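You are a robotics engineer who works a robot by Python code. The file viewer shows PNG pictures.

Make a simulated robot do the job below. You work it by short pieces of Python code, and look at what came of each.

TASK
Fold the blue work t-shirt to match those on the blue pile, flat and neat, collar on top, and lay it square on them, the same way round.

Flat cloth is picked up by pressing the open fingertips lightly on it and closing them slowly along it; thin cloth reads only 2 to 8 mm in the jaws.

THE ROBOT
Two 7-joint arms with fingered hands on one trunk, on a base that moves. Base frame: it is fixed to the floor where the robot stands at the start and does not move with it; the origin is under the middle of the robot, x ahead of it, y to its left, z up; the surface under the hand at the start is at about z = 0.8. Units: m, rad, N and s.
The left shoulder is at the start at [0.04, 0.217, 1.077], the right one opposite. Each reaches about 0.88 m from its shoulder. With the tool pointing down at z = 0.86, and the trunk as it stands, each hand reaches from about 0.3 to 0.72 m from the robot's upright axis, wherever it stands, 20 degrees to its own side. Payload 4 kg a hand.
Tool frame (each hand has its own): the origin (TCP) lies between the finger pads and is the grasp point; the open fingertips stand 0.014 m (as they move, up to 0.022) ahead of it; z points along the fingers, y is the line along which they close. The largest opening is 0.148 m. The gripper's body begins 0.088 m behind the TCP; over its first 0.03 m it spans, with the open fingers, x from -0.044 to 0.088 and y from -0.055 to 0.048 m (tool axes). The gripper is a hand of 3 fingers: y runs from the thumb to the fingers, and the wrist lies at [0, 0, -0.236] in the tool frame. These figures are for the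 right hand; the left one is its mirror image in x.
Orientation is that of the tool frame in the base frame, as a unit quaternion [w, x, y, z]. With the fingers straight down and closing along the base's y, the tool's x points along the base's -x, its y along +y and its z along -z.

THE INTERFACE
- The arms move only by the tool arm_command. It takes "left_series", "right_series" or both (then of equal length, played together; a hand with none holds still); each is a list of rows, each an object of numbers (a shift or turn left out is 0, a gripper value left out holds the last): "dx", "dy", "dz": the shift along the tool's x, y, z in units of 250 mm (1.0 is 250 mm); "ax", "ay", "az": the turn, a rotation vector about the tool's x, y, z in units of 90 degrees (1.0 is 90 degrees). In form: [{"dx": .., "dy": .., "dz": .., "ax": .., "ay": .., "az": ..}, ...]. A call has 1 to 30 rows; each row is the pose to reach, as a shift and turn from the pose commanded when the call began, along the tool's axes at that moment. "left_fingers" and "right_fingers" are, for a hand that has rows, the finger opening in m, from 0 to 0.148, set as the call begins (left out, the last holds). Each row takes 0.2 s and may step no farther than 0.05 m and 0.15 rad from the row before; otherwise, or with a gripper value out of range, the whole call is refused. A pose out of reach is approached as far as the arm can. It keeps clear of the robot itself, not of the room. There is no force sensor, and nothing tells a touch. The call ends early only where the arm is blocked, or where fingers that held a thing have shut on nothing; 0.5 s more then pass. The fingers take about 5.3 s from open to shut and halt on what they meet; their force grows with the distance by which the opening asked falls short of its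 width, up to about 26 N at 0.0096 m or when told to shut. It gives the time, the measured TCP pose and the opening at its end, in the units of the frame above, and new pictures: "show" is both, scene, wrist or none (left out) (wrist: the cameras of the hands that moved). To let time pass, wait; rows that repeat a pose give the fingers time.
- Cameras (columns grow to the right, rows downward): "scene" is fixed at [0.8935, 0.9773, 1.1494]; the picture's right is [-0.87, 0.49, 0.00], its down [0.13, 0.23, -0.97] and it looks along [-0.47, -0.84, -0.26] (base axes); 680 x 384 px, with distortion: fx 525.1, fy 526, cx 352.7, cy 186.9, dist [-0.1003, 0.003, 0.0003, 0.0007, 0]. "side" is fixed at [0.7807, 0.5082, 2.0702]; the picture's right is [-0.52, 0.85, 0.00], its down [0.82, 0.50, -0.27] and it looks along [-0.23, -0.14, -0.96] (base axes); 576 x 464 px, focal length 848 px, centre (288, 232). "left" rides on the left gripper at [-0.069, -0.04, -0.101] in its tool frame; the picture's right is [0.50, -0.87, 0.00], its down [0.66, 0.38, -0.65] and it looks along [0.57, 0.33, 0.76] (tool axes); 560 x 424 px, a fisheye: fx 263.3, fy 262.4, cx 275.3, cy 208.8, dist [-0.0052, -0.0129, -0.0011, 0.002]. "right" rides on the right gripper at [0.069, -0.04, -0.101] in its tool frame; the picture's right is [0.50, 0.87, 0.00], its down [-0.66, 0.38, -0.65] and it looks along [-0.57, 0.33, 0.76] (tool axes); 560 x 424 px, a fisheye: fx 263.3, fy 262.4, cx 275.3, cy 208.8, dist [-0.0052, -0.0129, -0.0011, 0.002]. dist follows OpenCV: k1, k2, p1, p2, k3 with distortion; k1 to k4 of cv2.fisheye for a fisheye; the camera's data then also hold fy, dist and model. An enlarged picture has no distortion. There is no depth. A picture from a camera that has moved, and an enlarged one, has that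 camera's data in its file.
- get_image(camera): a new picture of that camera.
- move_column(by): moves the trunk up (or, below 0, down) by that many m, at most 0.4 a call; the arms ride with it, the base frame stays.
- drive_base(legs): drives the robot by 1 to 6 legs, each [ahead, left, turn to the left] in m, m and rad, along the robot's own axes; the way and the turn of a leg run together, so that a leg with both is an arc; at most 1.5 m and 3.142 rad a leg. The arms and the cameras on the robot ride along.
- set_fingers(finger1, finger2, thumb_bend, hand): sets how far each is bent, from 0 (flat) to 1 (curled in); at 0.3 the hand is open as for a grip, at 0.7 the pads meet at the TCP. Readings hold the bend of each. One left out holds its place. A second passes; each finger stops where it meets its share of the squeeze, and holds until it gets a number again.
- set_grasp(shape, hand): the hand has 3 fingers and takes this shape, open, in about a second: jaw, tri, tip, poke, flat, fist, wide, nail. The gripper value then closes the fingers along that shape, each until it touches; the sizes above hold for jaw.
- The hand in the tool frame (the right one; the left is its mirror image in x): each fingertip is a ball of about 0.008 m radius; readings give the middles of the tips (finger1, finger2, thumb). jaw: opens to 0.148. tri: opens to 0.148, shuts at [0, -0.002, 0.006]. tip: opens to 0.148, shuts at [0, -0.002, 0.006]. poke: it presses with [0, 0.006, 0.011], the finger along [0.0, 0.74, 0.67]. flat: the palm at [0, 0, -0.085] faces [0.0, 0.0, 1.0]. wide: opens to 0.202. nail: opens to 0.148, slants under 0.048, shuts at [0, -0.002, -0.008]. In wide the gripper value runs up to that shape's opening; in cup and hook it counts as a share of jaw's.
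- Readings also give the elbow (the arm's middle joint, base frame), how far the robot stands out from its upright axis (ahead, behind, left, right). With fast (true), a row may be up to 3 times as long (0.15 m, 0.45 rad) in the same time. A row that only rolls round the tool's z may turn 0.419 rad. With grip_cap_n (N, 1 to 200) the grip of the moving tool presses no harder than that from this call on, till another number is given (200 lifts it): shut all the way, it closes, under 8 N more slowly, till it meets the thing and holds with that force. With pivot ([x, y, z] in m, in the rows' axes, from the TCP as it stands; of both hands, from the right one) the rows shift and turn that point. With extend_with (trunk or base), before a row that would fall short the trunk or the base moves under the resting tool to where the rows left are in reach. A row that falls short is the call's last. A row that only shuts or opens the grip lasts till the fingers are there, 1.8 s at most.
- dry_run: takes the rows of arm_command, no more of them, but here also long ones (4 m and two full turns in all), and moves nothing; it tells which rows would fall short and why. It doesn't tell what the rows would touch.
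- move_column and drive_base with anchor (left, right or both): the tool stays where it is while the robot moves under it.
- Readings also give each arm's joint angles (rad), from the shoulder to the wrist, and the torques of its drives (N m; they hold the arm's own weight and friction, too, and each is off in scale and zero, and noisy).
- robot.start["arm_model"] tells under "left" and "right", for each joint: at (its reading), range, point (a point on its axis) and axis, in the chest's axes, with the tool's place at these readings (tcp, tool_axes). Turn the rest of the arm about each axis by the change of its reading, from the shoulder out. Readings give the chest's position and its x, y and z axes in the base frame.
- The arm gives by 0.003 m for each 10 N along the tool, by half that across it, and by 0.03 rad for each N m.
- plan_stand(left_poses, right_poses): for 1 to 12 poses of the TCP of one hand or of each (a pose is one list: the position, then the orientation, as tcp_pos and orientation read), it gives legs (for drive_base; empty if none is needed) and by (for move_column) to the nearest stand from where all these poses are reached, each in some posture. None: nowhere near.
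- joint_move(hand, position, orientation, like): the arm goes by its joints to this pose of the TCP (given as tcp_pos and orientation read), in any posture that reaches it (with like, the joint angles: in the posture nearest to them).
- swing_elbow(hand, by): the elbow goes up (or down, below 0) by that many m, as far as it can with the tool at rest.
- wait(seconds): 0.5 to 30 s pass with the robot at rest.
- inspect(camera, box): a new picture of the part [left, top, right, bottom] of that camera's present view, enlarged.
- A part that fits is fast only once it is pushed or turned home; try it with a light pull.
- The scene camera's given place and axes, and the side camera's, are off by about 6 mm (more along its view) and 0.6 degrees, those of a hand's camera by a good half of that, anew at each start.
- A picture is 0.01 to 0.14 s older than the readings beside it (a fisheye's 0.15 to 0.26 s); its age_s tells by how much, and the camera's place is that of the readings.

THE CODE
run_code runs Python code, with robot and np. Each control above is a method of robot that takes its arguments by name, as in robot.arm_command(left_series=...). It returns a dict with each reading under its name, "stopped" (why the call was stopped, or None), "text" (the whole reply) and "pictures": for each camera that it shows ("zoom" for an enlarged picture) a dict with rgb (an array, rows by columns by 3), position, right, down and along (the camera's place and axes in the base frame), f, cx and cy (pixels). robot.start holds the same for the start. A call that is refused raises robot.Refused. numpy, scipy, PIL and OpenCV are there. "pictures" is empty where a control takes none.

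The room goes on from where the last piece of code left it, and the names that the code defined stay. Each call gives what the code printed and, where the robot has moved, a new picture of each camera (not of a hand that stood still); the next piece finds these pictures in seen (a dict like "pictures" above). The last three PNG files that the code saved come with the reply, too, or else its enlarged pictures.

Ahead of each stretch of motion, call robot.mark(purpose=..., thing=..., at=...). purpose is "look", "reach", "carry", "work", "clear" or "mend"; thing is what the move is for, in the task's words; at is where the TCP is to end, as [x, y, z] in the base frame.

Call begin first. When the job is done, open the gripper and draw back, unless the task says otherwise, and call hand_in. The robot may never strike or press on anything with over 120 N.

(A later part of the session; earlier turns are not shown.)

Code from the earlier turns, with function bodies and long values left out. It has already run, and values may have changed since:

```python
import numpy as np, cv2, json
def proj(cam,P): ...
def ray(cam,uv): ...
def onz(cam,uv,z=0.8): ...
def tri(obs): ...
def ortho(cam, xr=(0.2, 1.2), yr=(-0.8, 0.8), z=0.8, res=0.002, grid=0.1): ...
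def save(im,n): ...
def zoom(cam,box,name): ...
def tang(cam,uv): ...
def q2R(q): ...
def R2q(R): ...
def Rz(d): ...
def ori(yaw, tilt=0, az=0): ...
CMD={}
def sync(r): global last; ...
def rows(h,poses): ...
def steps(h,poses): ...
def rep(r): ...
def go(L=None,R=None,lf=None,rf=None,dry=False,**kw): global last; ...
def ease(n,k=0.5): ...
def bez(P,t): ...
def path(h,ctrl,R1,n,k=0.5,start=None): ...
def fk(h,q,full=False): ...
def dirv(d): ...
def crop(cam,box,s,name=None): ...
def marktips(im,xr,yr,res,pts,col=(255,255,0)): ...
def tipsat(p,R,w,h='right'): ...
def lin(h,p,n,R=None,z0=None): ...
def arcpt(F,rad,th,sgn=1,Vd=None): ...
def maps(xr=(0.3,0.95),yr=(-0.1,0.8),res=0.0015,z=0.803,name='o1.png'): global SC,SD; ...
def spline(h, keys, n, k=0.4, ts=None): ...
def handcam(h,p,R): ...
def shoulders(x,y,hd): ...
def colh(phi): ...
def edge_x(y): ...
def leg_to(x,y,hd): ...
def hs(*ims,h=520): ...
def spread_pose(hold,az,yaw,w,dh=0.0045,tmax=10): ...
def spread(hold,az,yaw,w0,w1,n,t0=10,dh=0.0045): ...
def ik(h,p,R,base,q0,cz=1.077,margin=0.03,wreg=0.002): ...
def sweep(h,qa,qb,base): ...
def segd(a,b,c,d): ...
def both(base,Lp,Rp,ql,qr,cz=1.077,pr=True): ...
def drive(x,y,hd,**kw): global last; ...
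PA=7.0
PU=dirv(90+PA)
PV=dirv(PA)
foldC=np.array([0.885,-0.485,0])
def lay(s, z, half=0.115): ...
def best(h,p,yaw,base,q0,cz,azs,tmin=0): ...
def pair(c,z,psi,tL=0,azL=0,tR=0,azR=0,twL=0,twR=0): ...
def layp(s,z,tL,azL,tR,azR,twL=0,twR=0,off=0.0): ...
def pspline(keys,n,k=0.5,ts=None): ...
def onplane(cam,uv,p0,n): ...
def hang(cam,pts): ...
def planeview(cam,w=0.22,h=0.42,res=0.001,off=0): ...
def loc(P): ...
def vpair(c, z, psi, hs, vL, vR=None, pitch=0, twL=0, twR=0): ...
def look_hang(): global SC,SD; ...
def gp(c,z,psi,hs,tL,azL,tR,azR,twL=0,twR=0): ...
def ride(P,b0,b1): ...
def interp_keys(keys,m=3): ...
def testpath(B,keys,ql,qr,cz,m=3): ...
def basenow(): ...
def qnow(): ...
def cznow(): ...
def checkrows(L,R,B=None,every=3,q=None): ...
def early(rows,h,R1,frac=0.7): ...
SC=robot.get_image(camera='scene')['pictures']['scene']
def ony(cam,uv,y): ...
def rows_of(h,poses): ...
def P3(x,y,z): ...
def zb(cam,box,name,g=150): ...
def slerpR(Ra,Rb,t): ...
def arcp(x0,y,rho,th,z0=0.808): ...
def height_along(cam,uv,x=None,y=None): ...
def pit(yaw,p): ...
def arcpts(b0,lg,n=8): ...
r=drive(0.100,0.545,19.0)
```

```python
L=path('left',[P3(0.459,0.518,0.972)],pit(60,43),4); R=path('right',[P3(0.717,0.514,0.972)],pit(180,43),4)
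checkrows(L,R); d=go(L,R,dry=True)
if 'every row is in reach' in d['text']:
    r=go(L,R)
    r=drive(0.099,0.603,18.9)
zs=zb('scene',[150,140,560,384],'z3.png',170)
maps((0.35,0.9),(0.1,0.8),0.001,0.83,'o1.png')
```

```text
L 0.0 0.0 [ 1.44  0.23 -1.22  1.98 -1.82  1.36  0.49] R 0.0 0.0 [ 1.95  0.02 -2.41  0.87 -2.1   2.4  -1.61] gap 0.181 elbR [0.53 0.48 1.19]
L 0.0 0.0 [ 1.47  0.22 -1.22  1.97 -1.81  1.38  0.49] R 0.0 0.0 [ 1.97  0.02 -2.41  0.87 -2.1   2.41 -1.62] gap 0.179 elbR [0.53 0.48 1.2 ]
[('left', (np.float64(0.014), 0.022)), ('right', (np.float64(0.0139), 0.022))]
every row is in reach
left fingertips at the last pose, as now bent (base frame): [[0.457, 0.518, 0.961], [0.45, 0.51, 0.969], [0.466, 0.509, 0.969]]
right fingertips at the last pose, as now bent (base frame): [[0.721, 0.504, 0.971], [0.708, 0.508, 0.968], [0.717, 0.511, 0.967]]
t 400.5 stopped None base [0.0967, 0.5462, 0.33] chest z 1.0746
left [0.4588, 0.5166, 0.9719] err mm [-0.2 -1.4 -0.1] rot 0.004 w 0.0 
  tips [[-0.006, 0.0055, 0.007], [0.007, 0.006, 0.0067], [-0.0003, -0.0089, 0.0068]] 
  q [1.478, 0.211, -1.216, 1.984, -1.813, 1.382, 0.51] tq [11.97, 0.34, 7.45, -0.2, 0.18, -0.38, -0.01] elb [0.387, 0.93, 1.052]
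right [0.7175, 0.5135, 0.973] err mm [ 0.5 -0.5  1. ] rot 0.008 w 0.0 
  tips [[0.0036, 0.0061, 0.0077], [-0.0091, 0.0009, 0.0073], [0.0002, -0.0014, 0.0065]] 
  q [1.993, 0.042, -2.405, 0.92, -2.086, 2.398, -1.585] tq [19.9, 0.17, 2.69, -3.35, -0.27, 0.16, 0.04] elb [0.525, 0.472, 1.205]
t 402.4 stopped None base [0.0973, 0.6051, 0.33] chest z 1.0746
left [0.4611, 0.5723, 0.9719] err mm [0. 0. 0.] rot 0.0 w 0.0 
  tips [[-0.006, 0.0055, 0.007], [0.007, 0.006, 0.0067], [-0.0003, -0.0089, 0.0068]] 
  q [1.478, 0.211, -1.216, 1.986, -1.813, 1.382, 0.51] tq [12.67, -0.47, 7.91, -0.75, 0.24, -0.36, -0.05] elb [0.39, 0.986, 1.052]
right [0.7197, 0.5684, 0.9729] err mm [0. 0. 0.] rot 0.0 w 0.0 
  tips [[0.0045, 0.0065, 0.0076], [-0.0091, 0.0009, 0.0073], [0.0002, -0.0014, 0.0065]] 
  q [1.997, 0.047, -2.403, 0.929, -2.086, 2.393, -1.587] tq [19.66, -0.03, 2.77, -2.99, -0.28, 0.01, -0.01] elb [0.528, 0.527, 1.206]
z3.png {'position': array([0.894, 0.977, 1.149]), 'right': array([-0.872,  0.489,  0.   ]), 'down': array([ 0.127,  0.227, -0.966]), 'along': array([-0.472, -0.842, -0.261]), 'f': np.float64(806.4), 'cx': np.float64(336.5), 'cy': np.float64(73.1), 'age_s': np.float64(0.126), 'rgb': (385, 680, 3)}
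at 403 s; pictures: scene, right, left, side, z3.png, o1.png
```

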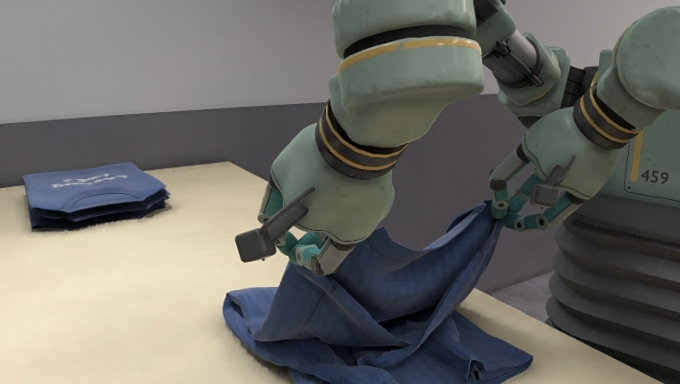

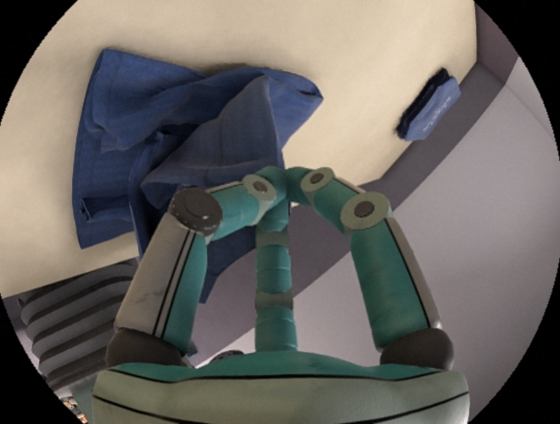

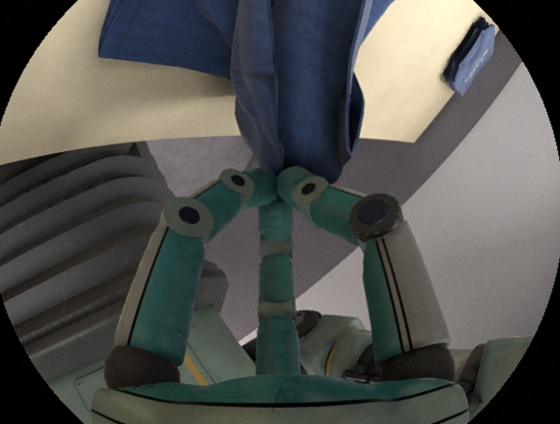

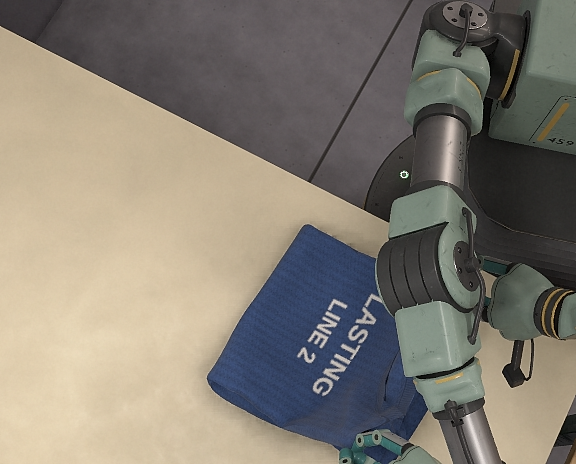

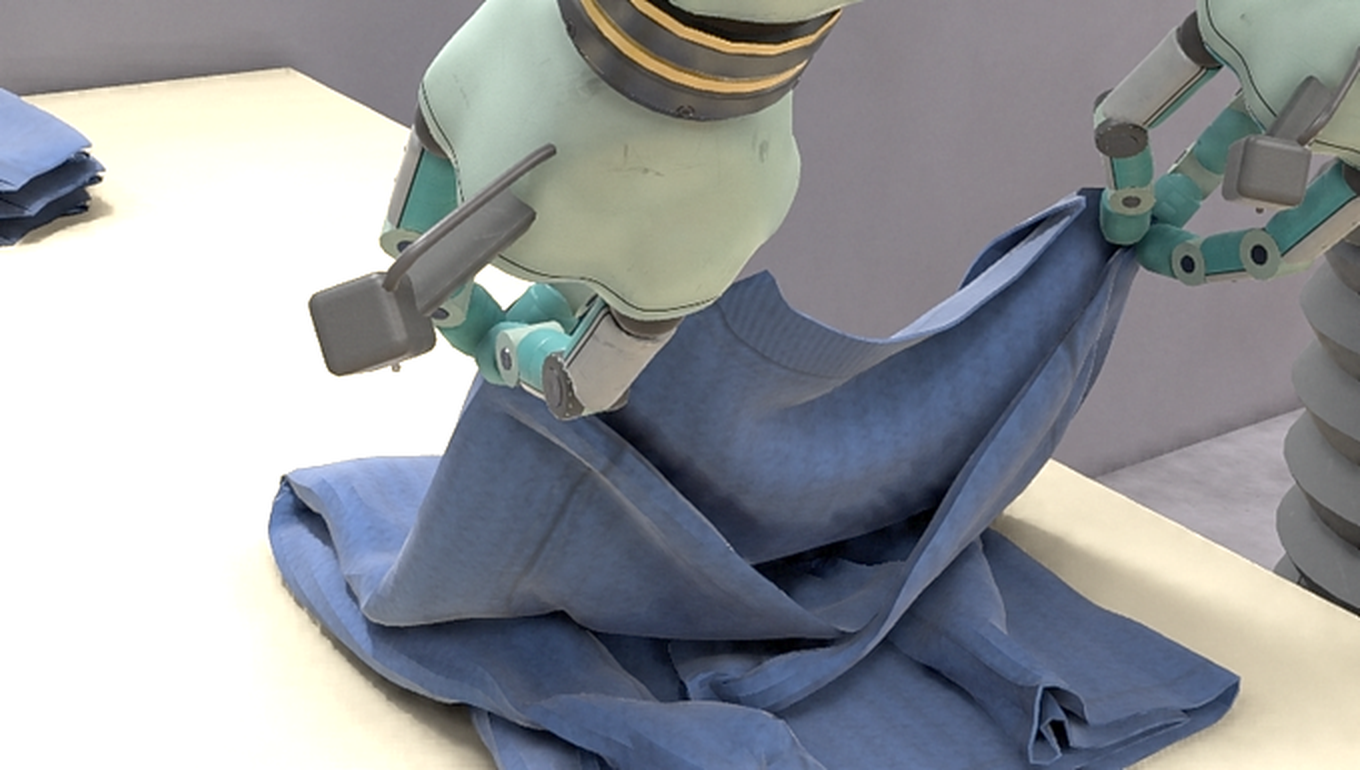

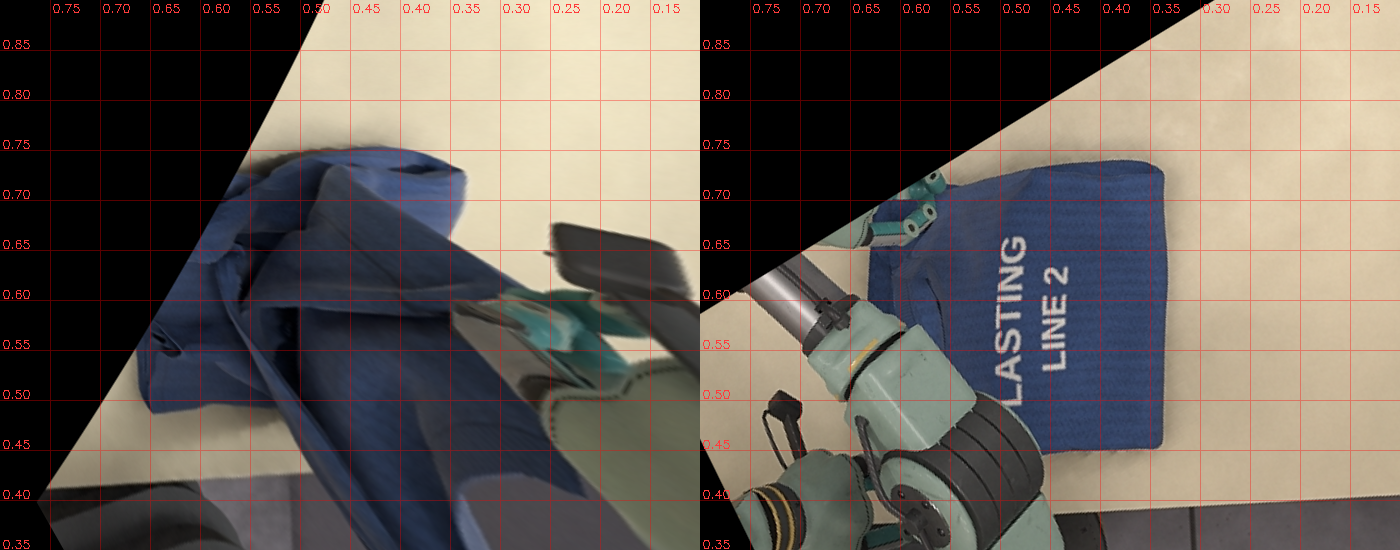

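```python
L=path('left',[P3(0.461,0.612,0.935),P3(0.461,0.631,0.868)],pit(60,38),8); R=path('right',[P3(0.719,0.608,0.935),P3(0.719,0.627,0.868)],pit(180,38),8)
checkrows(L,R); d=go(L,R,dry=True)
if 'every row is in reach' in d['text']:
    r=go(L,R)
zs=zb('scene',[150,200,560,384],'z3.png',170)
maps((0.35,0.9),(0.1,0.8),0.001,0.83,'o1.png')
```

```text
L 0.0 0.0 [ 1.44  0.27 -1.26  1.99 -1.82  1.38  0.44] R 0.0 0.0 [ 1.9  -0.01 -2.38  0.8  -2.08  2.37 -1.59] gap 0.181 elbR [0.53 0.55 1.17]
L 0.0 0.0 [ 1.38  0.34 -1.33  2.01 -1.87  1.36  0.39] R 0.0 0.0 [ 1.79 -0.05 -2.33  0.71 -2.08  2.31 -1.52] gap 0.185 elbR [0.53 0.57 1.13]
L 0.0 0.0 [ 1.34  0.36 -1.36  2.01 -1.9   1.34  0.37] R 0.0 0.0 [ 1.73 -0.07 -2.31  0.66 -2.08  2.27 -1.49] gap 0.186 elbR [0.53 0.58 1.11]
[('left', (np.float64(0.0188), 0.013)), ('right', (np.float64(0.0189), 0.013))]
every row is in reach
left fingertips at the last pose, as now bent (base frame): [[0.46, 0.634, 0.858], [0.452, 0.625, 0.864], [0.468, 0.624, 0.865]]
right fingertips at the last pose, as now bent (base frame): [[0.723, 0.617, 0.866], [0.71, 0.623, 0.863], [0.719, 0.626, 0.862]]
t 405.2 stopped None base [0.0973, 0.6051, 0.33] chest z 1.0746
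left [0.4606, 0.6322, 0.8679] err mm [-0.4  1.2 -0.1] rot 0.004 w 0.0 
  tips [[-0.006, 0.0055, 0.007], [0.007, 0.006, 0.0067], [-0.0003, -0.0089, 0.0068]] 
  q [1.346, 0.365, -1.363, 2.042, -1.911, 1.339, 0.387] tq [12.91, 0.29, 7.44, 0.96, 0.19, -0.23, -0.04] elb [0.355, 1.031, 1.003]
right [0.719, 0.6283, 0.8681] err mm [0.  1.3 0.1] rot 0.004 w 0.0 
  tips [[0.0045, 0.0065, 0.0076], [-0.0091, 0.0009, 0.0073], [0.0002, -0.0014, 0.0065]] 
  q [1.761, -0.047, -2.302, 0.737, -2.063, 2.251, -1.431] tq [20.43, 0.67, 3.01, -2.65, -0.21, 0.06, 0.09] elb [0.533, 0.568, 1.125]
z3.png {'position': array([0.894, 0.977, 1.149]), 'right': array([-0.872,  0.489,  0.   ]), 'down': array([ 0.127,  0.227, -0.966]), 'along': array([-0.472, -0.842, -0.261]), 'f': np.float64(844.0), 'cx': np.float64(336.4), 'cy': np.float64(39.1), 'age_s': np.float64(0.13), 'rgb': (385, 680, 3)}
at 406 s; pictures: scene, right, left, side, z3.png, o1.png
```

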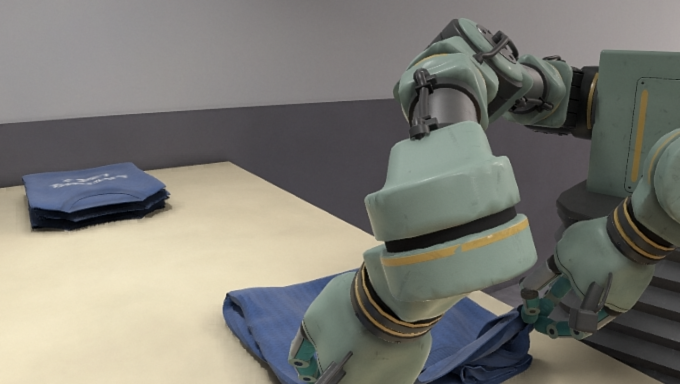

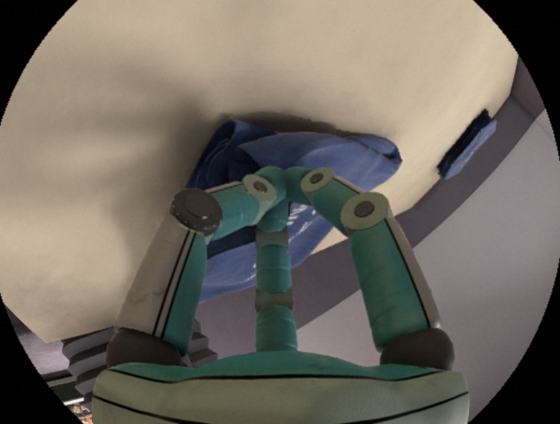

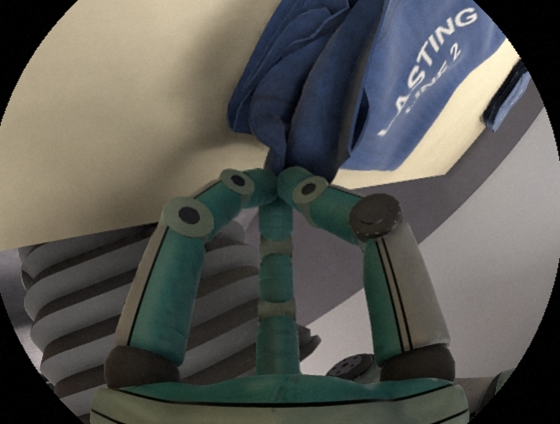

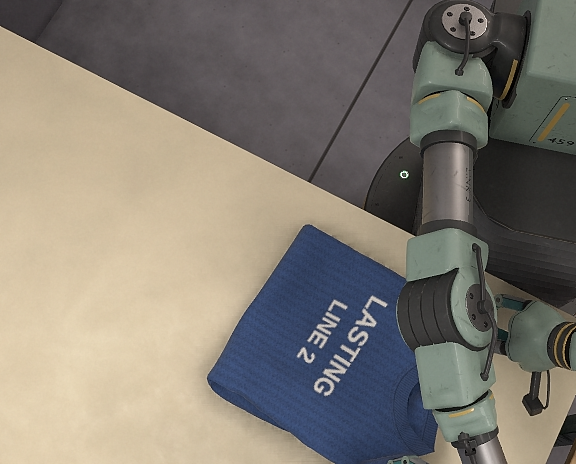

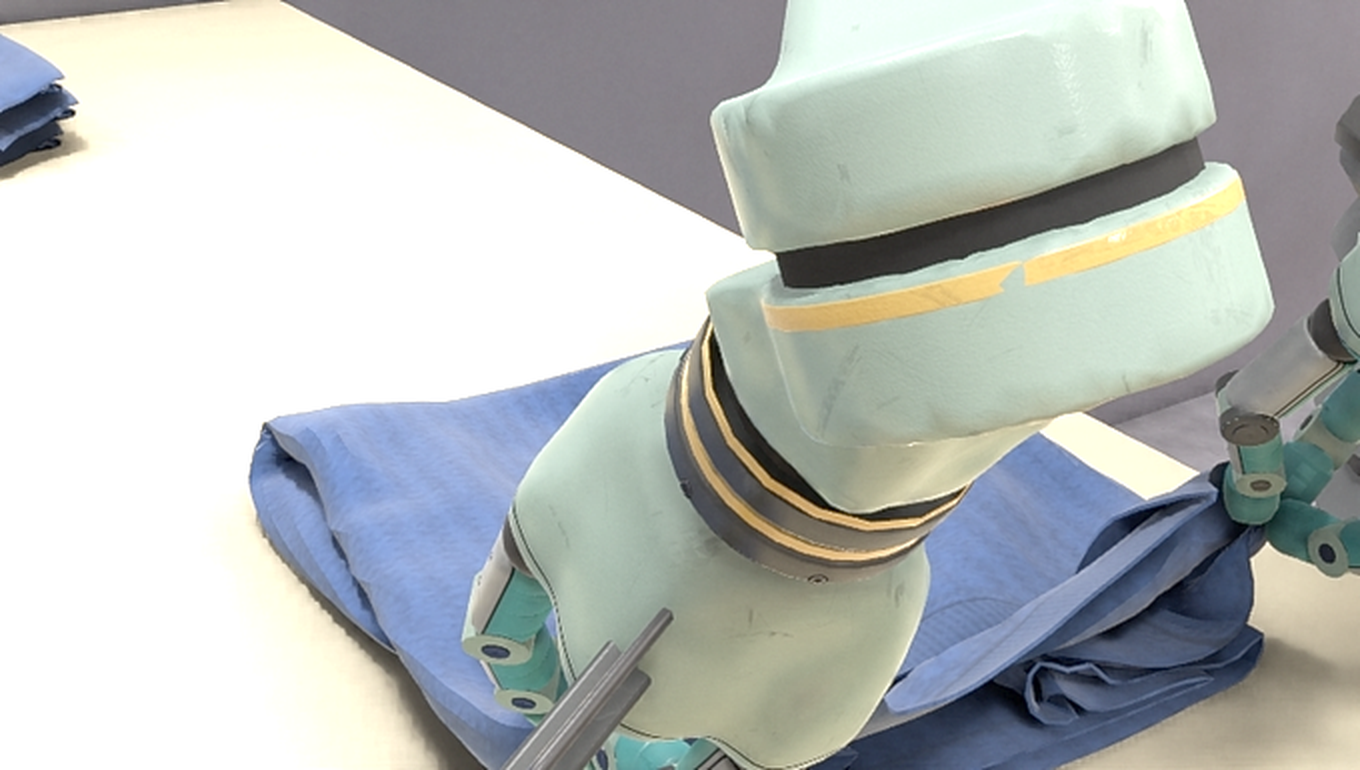

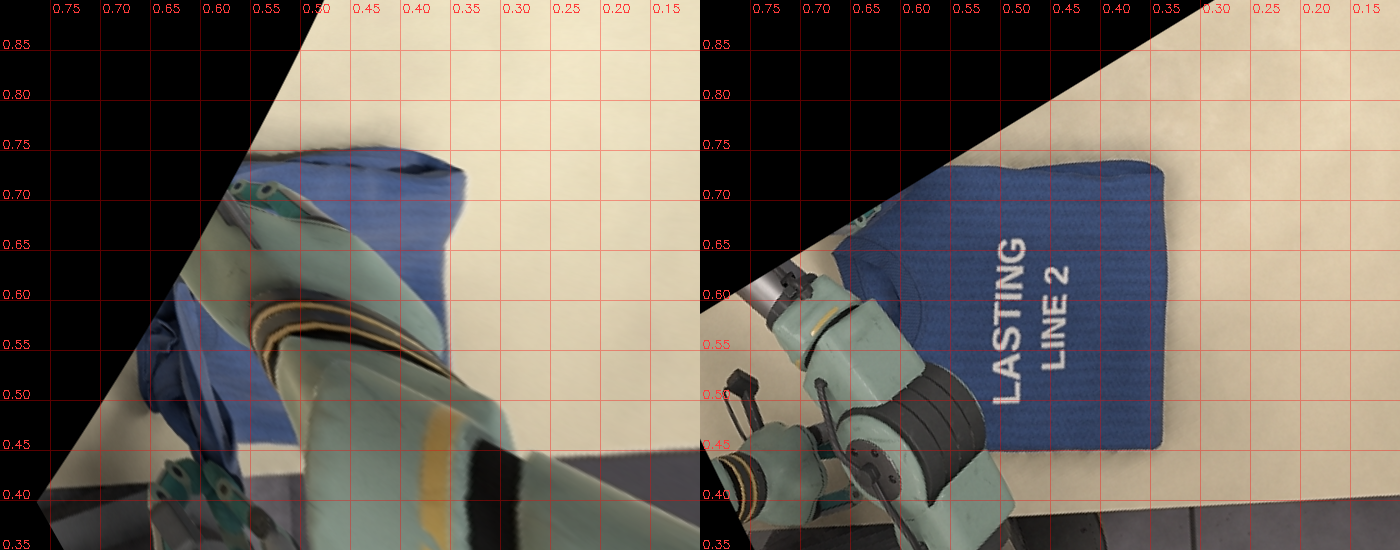

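```python
L=path('left',[P3(0.460,0.647,0.853)],pit(60,36),3); R=path('right',[P3(0.720,0.642,0.853)],pit(180,35),3)
checkrows(L,R); d=go(L,R,dry=True)
if 'every row is in reach' in d['text']:
    r=go(L,R)
zs=zb('scene',[400,270,580,384],'z3.png',150)
zl=zb('left',[180,0,440,200],'z2.png',120)
zr=zb('right',[160,90,420,310],'z1.png',130)
SD=robot.get_image(camera='side')['pictures']['side']; print(onz(SD,(437,455),0.845))
```

```text
L 0.0 0.0 [ 1.34  0.39 -1.39  2.02 -1.91  1.35  0.34] R 0.0 0.0 [ 1.7  -0.09 -2.29  0.61 -2.05  2.22 -1.47] gap 0.189 elbR [0.53 0.58 1.1 ]
[('left', (np.float64(0.0089), 0.014)), ('right', (np.float64(0.0087), 0.021))]
every row is in reach
left fingertips at the last pose, as now bent (base frame): [[0.459, 0.65, 0.843], [0.451, 0.641, 0.849], [0.467, 0.64, 0.85]]
right fingertips at the last pose, as now bent (base frame): [[0.724, 0.632, 0.85], [0.711, 0.638, 0.848], [0.72, 0.641, 0.847]]
t 407.6 stopped None base [0.0973, 0.6051, 0.33] chest z 1.0746
left [0.4597, 0.6476, 0.8531] err mm [-0.3  0.6  0.1] rot 0.006 w 0.0 
  tips [[-0.006, 0.0055, 0.007], [0.007, 0.006, 0.0067], [-0.0003, -0.0089, 0.0068]] 
  q [1.344, 0.393, -1.391, 2.047, -1.923, 1.347, 0.36] tq [12.56, 0.0, 7.97, 0.95, 0.19, -0.22, 0.0] elb [0.349, 1.04, 1.002]
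right [0.72, 0.6438, 0.8528] err mm [ 0.   1.8 -0.2] rot 0.006 w 0.0 
  tips [[0.0045, 0.0065, 0.0076], [-0.0091, 0.0009, 0.0073], [0.0002, -0.0014, 0.0065]] 
  q [1.723, -0.07, -2.272, 0.675, -2.053, 2.217, -1.417] tq [20.96, 0.95, 2.82, -2.06, -0.25, 0.04, 0.07] elb [0.531, 0.576, 1.111]
z3.png {'position': array([0.894, 0.977, 1.149]), 'right': array([-0.872,  0.489,  0.   ]), 'down': array([ 0.127,  0.227, -0.966]), 'along': array([-0.472, -0.842, -0.261]), 'f': np.float64(1679.4), 'cx': np.float64(-112.0), 'cy': np.float64(-266.3), 'age_s': np.float64(0.123), 'rgb': (385, 680, 3)}
z2.png {'position': array([0.528, 0.739, 0.911]), 'right': array([ 0.499, -0.698,  0.513]), 'down': array([-0.656,  0.082,  0.75 ]), 'along': array([-0.566, -0.711, -0.418]), 'f': np.float64(364.1), 'cx': np.float64(183.8), 'cy': np.float64(525.2), 'age_s': np.float64(0.188), 'rgb': (560, 560, 3)}
z1.png {'position': array([0.789, 0.733, 0.912]), 'right': array([ 0.497, -0.708,  0.502]), 'down': array([-0.656,  0.072,  0.751]), 'along': array([-0.568, -0.703, -0.428]), 'f': np.float64(474.0), 'cx': np.float64(241.3), 'cy': np.float64(302.2), 'age_s': np.float64(0.198), 'rgb': (560, 560, 3)}
[0.65090946 0.67306296 0.845     ]
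at 410 s; pictures: scene, right, left, side, z3.png, z2.png, z1.png
```

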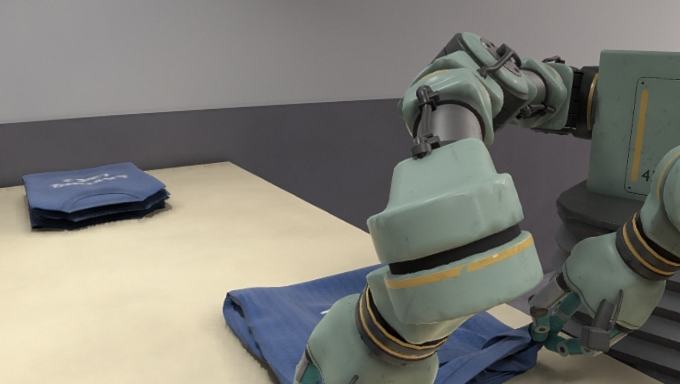

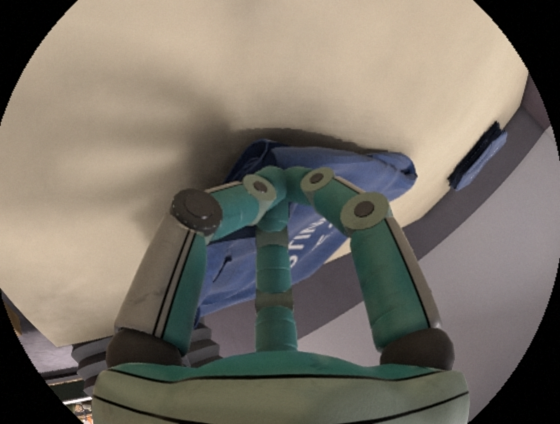

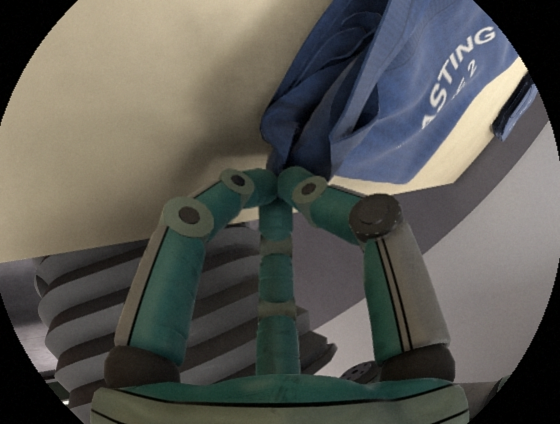

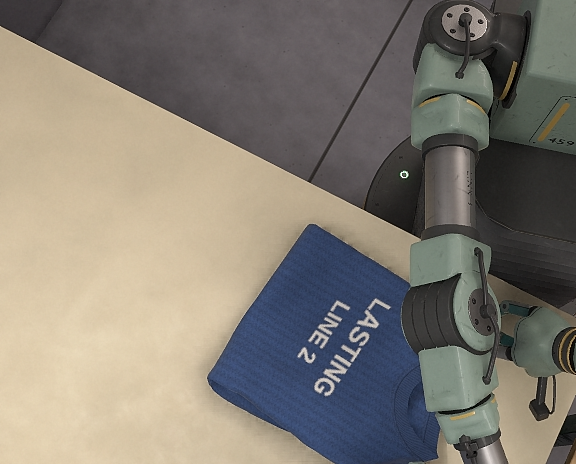

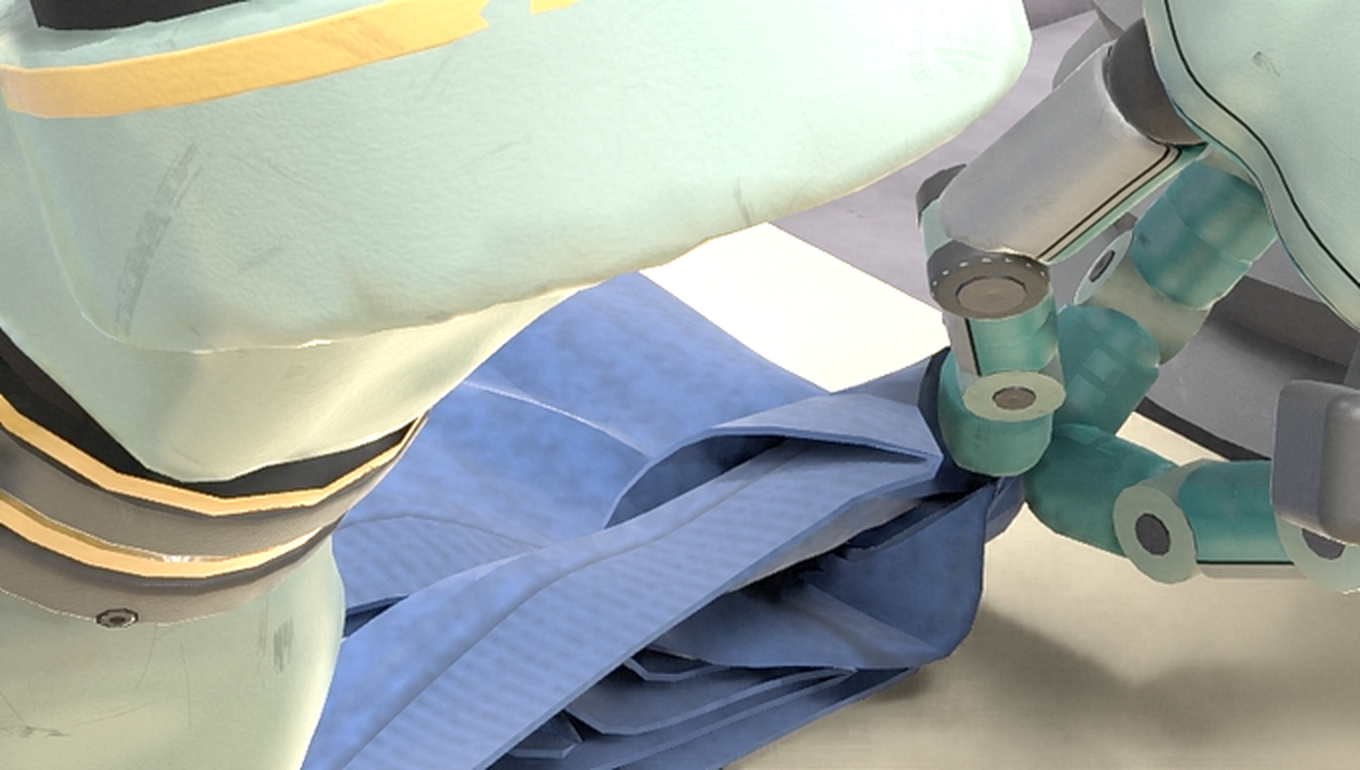

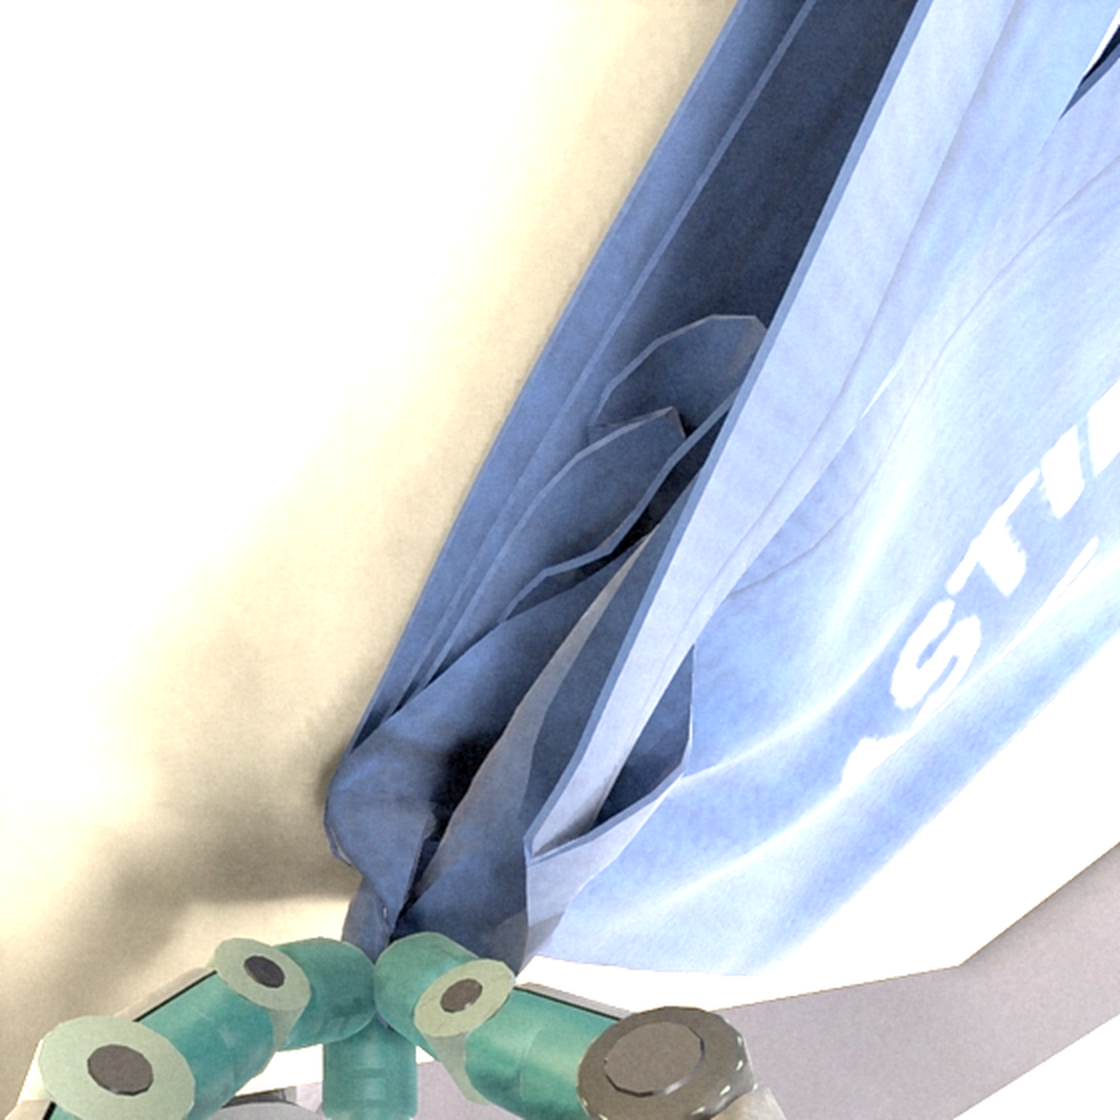

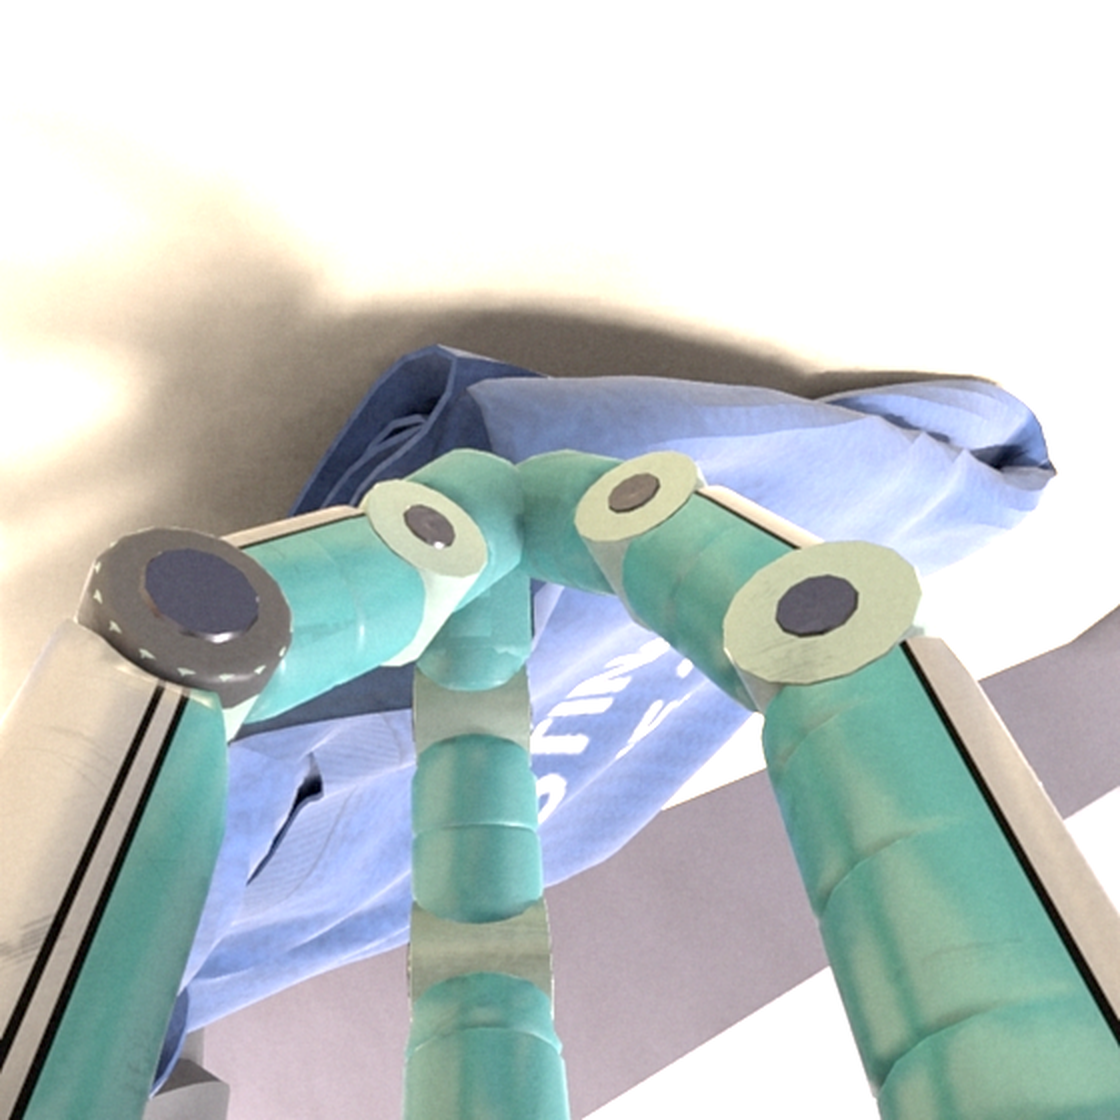

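```python
pl,Rl=CMD['left']; pr_,Rr=CMD['right']
L=[(pl,Rl)]*2+spline('left',[(pl+[-0.016,0.018,0.004],pit(60,34)),(pl+[-0.022,0.03,0.04],pit(60,24)),(pl+[-0.01,0.02,0.10],pit(60,5))],9,ts=[0,0.35,0.65,1])
R=[(pr_,Rr)]*2+spline('right',[(pr_+[0.014,0.014,0.005],pit(180,29)),(pr_+[0.02,0.022,0.04],pit(180,20)),(pr_+[0.005,0.0,0.10],pit(180,5))],9,ts=[0,0.35,0.65,1])
checkrows(L,R,every=2); d=go(L,R,dry=True)
if 'every row is in reach' in d['text']:
    robot.mark(purpose='clear',thing='shoulders of the blue t-shirt',at=[float(v) for v in L[-1][0]])
    r=go(L,R,lf=0.026,rf=0.026)
zs=zb('scene',[200,250,580,384],'z3.png',150)
maps((0.35,0.9),(0.1,0.8),0.001,0.83,'o1.png')
```

```text
L 0.0 0.0 [ 1.34  0.39 -1.39  2.02 -1.91  1.35  0.34] R 0.0 0.0 [ 1.7  -0.09 -2.29  0.61 -2.05  2.22 -1.47] gap 0.189 elbR [0.53 0.58 1.1 ]
L 0.0 0.0 [ 1.35  0.42 -1.4   2.06 -1.92  1.36  0.36] R 0.0 0.0 [ 1.69 -0.1  -2.27  0.52 -2.04  2.2  -1.51] gap 0.198 elbR [0.53 0.59 1.1 ]
L 0.0 0.0 [ 1.41  0.42 -1.41  2.1  -1.92  1.42  0.38] R 0.0 0.0 [ 1.7  -0.07 -2.2   0.51 -2.    2.15 -1.5 ] gap 0.212 elbR [0.53 0.58 1.11]
L 0.0 0.0 [ 1.58  0.35 -1.43  2.09 -1.9   1.57  0.42] R 0.0 0.0 [ 1.79  0.04 -2.08  0.67 -1.95  2.09 -1.41] gap 0.227 elbR [0.54 0.54 1.14]
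L 0.0 0.0 [ 1.77  0.21 -1.48  1.98 -1.85  1.74  0.4 ] R 0.0 0.0 [ 1.88  0.24 -1.94  0.95 -1.91  2.01 -1.26] gap 0.234 elbR [0.55 0.47 1.17]
L 0.0 0.0 [ 1.84  0.15 -1.5   1.92 -1.83  1.81  0.36] R 0.0 0.0 [ 1.9   0.31 -1.89  1.05 -1.89  1.99 -1.22] gap 0.232 elbR [0.55 0.44 1.18]
[('left', (np.float64(0.0195), 0.114)), ('right', (np.float64(0.0211), 0.09))]
every row is in reach
left fingertips at the last pose, as now bent (base frame): [[0.448, 0.675, 0.945], [0.441, 0.664, 0.946], [0.457, 0.663, 0.946]]
right fingertips at the last pose, as now bent (base frame): [[0.729, 0.635, 0.946], [0.716, 0.641, 0.946], [0.725, 0.644, 0.947]]
t 415.2 stopped None base [0.0973, 0.6051, 0.33] chest z 1.0745
left [0.4499, 0.6669, 0.9531] err mm [-0.1 -0.1  0.1] rot 0.004 w 0.0269 
  tips [[-0.0187, 0.0114, 0.0053], [0.0177, 0.0111, 0.006], [0.0002, -0.0206, 0.0056]] 
  q [1.847, 0.15, -1.489, 1.939, -1.833, 1.806, 0.38] tq [11.81, 0.92, 7.5, -2.4, 0.11, -0.06, -0.03] elb [0.387, 0.96, 1.178]
right [0.725, 0.6427, 0.9531] err mm [0.  0.7 0.1] rot 0.001 w 0.0265 
  tips [[0.0183, 0.0101, 0.0057], [-0.019, 0.0119, 0.0063], [0.0007, -0.0211, 0.0061]] 
  q [1.911, 0.328, -1.881, 1.087, -1.902, 1.993, -1.19] tq [19.32, -0.46, 5.18, -0.88, 0.0, 0.06, 0.07] elb [0.554, 0.437, 1.185]
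z3.png {'position': array([0.894, 0.977, 1.149]), 'right': array([-0.872,  0.489,  0.   ]), 'down': array([ 0.127,  0.227, -0.966]), 'along': array([-0.472, -0.842, -0.261]), 'f': np.float64(911.8), 'cx': np.float64(271.6), 'cy': np.float64(11.4), 'age_s': np.float64(0.137), 'rgb': (385, 680, 3)}
at 415 s; pictures: scene, right, left, side, z3.png, o1.png
```

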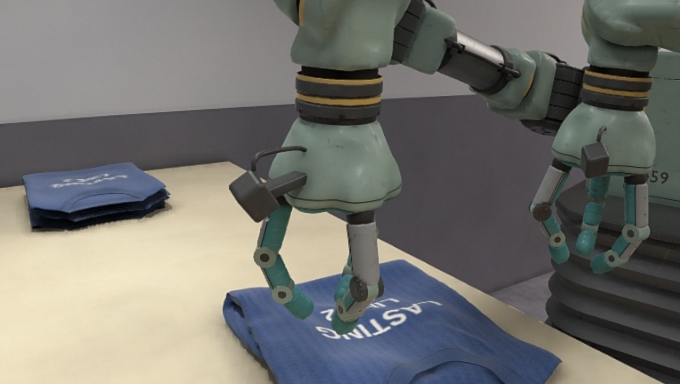

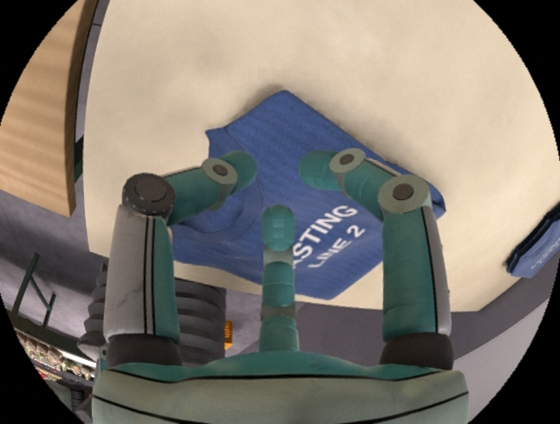

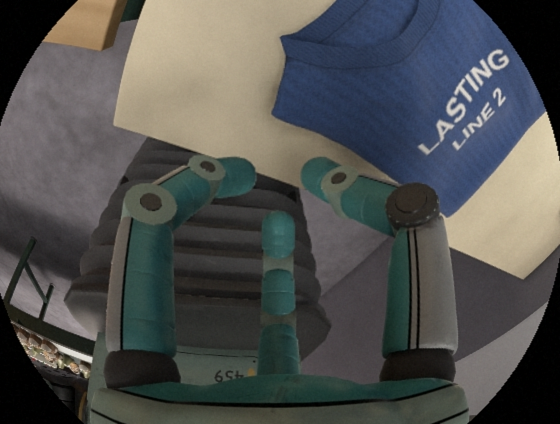

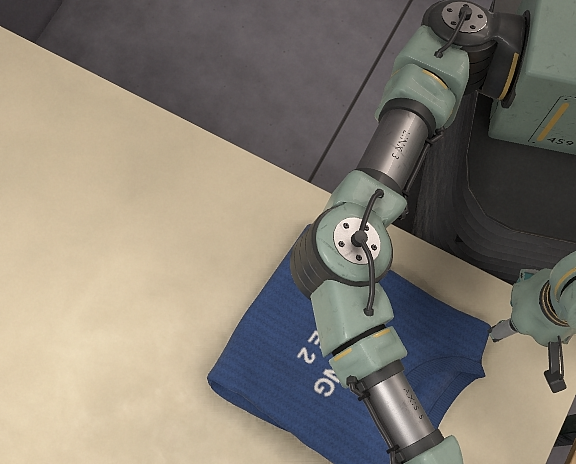

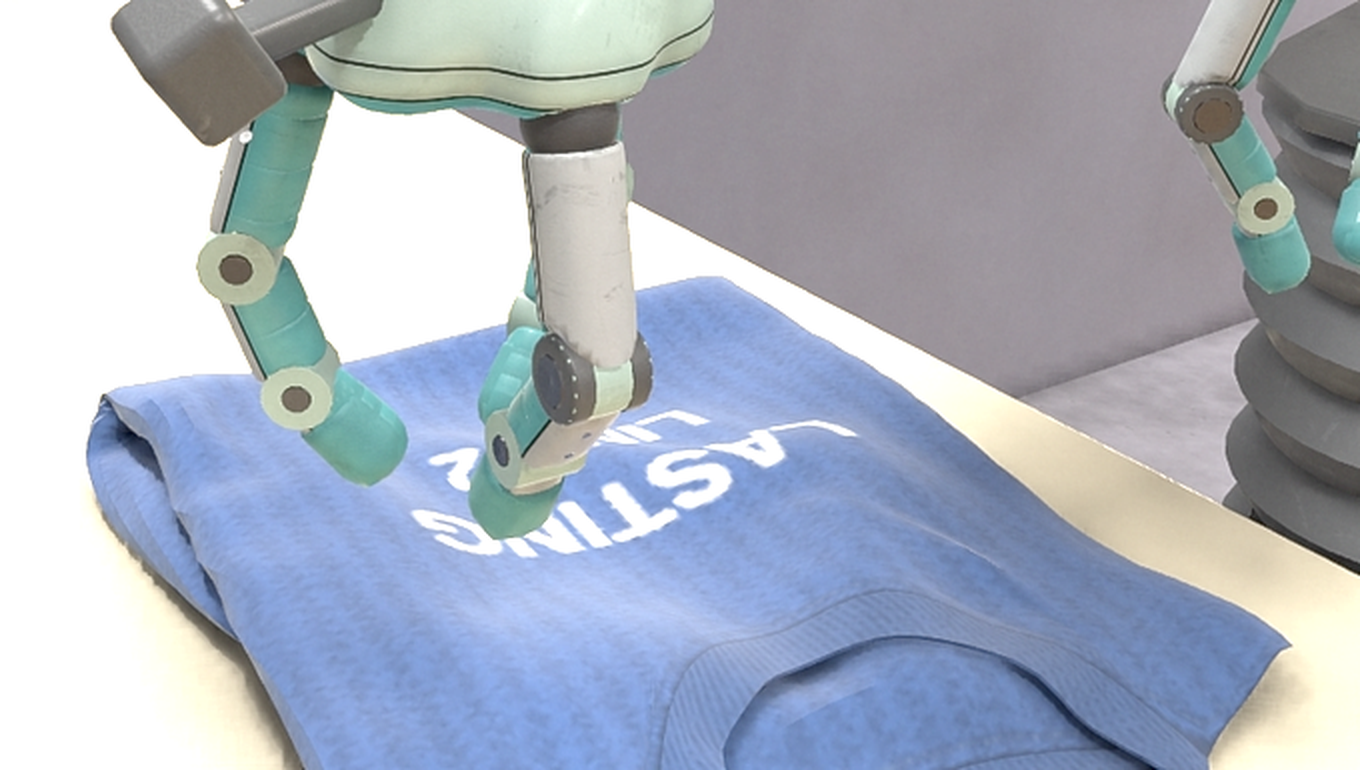

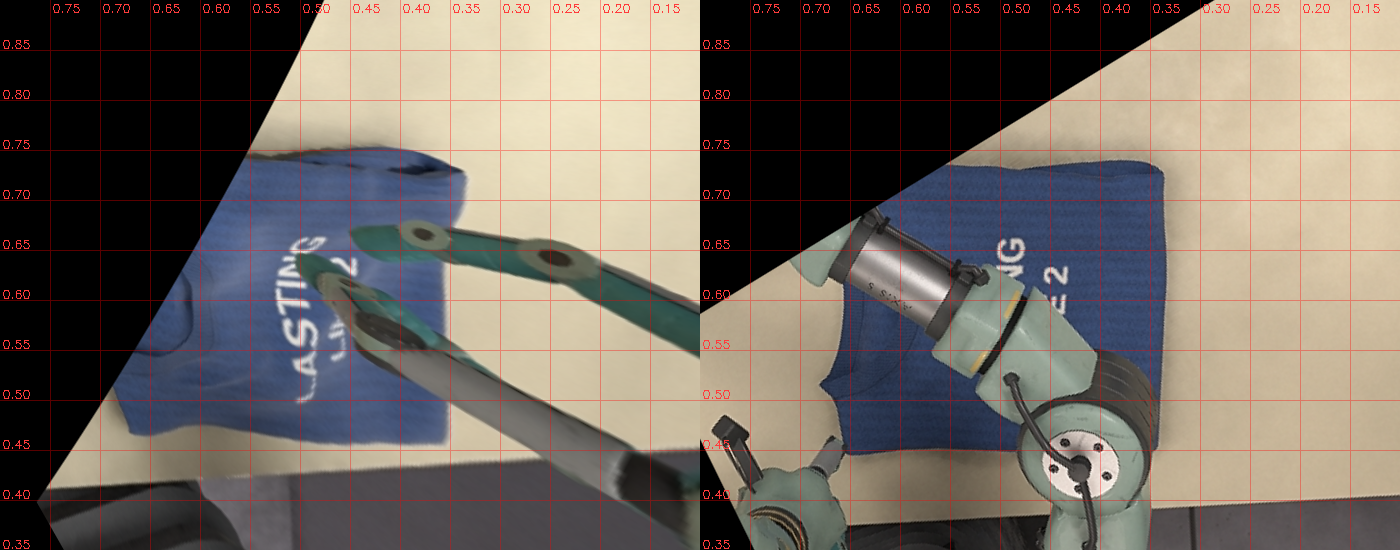

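```python
print(PU,PV,foldC,PA, 'crate',onz(SC,(668,295),0.0))
def wall_y(x): return -0.64+(x-0.43)*0.061
ql0=np.array([1.85,0.2,-1.7,1.0,-1.9,1.9,0.3]); qr0=np.array([1.8,0.0,-1.9,0.7,-1.8,2.0,-2.2])
cE=foldC+PU*0.018
for hd,by in ((-34,-0.21),(-42,-0.225),(-48,-0.24),(-54,-0.25)):
    bx=edge_x(by)-colh(hd-3.2)-0.022; B=(bx,by,hd); Rb=Rz(hd)
    print('B',np.round(B,3))
    for h,s,yaw,q0,sy in (('left',1,97,ql0,0.217),('right',-1,217,qr0,-0.217)):
        p=np.r_[(cE+s*np.array(PV)*0.112*np.sign(PV[0]))[:2],0.885]; sh=np.array([bx,by,1.075])+Rb@np.array([0.04,sy,0])
        az=np.degrees(np.arctan2(*(p-sh)[1::-1]))
        for t in range(0,60,2):
            w=p-0.236*ori(yaw,t,az)[:,2]
            if np.linalg.norm(w-sh)<0.625: break
        q,e,a,pts=ik(h,p,ori(yaw,t,az),B,q0,1.075)
        print('  ',h,p.round(3),'sh',sh.round(2),'az',round(az),'tilt',t,'err',round(e,3),q.round(2),'elb',pts[3].round(2),'wall gap',round(pts[3][1]-wall_y(pts[3][0]),3))
```

```text
[-0.12186934  0.99254615  0.        ] [0.99254615 0.12186934 0.        ] [ 0.885 -0.485  0.   ] 7.0 crate [-1.54287942 -0.22021447  0.        ]
B [  0.149  -0.21  -34.   ]
   left [ 0.994 -0.453  0.885] sh [ 0.3  -0.05  1.08] az -30 tilt 48 err 0.0 [ 1.5   0.37 -1.51  0.7  -2.3   0.92  0.98] elb [ 0.65 -0.16  1.05] wall gap 0.464
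   right [ 0.772 -0.481  0.885] sh [ 0.06 -0.41  1.08] az -6 tilt 24 err 0.0 [ 1.67 -0.17 -1.73  0.77 -1.94  1.35 -2.22] elb [ 0.4  -0.53  1.11] wall gap 0.108
B [  0.155  -0.225 -42.   ]
   left [ 0.994 -0.453  0.885] sh [ 0.33 -0.09  1.08] az -29 tilt 34 err 0.0 [ 1.59  0.53 -1.6   0.69 -2.13  1.2   0.76] elb [ 0.68 -0.19  1.08] wall gap 0.432
   right [ 0.772 -0.481  0.885] sh [ 0.04 -0.41  1.08] az -5 tilt 28 err 0.0 [ 1.66 -0.34 -1.71  0.7  -1.95  1.27 -2.22] elb [ 0.39 -0.52  1.1 ] wall gap 0.119
B [  0.162  -0.24  -48.   ]
   left [ 0.994 -0.453  0.885] sh [ 0.35 -0.12  1.08] az -27 tilt 26 err 0.0 [ 1.64  0.68 -1.66  0.74 -2.09  1.38  0.67] elb [ 0.71 -0.21  1.09] wall gap 0.415
   right [ 0.772 -0.481  0.885] sh [ 0.03 -0.41  1.08] az -5 tilt 32 err 0.008 [ 1.59 -0.37 -1.57  0.85 -2.18  1.25 -2.11] elb [ 0.37 -0.55  1.08] wall gap 0.094
B [  0.17  -0.25 -54.  ]
   left [ 0.994 -0.453  0.885] sh [ 0.37 -0.15  1.08] az -26 tilt 18 err 0.0 [ 1.69  0.81 -1.72  0.74 -2.05  1.54  0.56] elb [ 0.73 -0.23  1.1 ] wall gap 0.393
   right [ 0.772 -0.481  0.885] sh [ 0.02 -0.41  1.08] az -5 tilt 36 err 0.023 [ 1.56 -0.37 -1.57  1.04 -2.28  1.17 -1.96] elb [ 0.34 -0.58  1.07] wall gap 0.066
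at 415 s; pictures: none, as the robot has not moved
```

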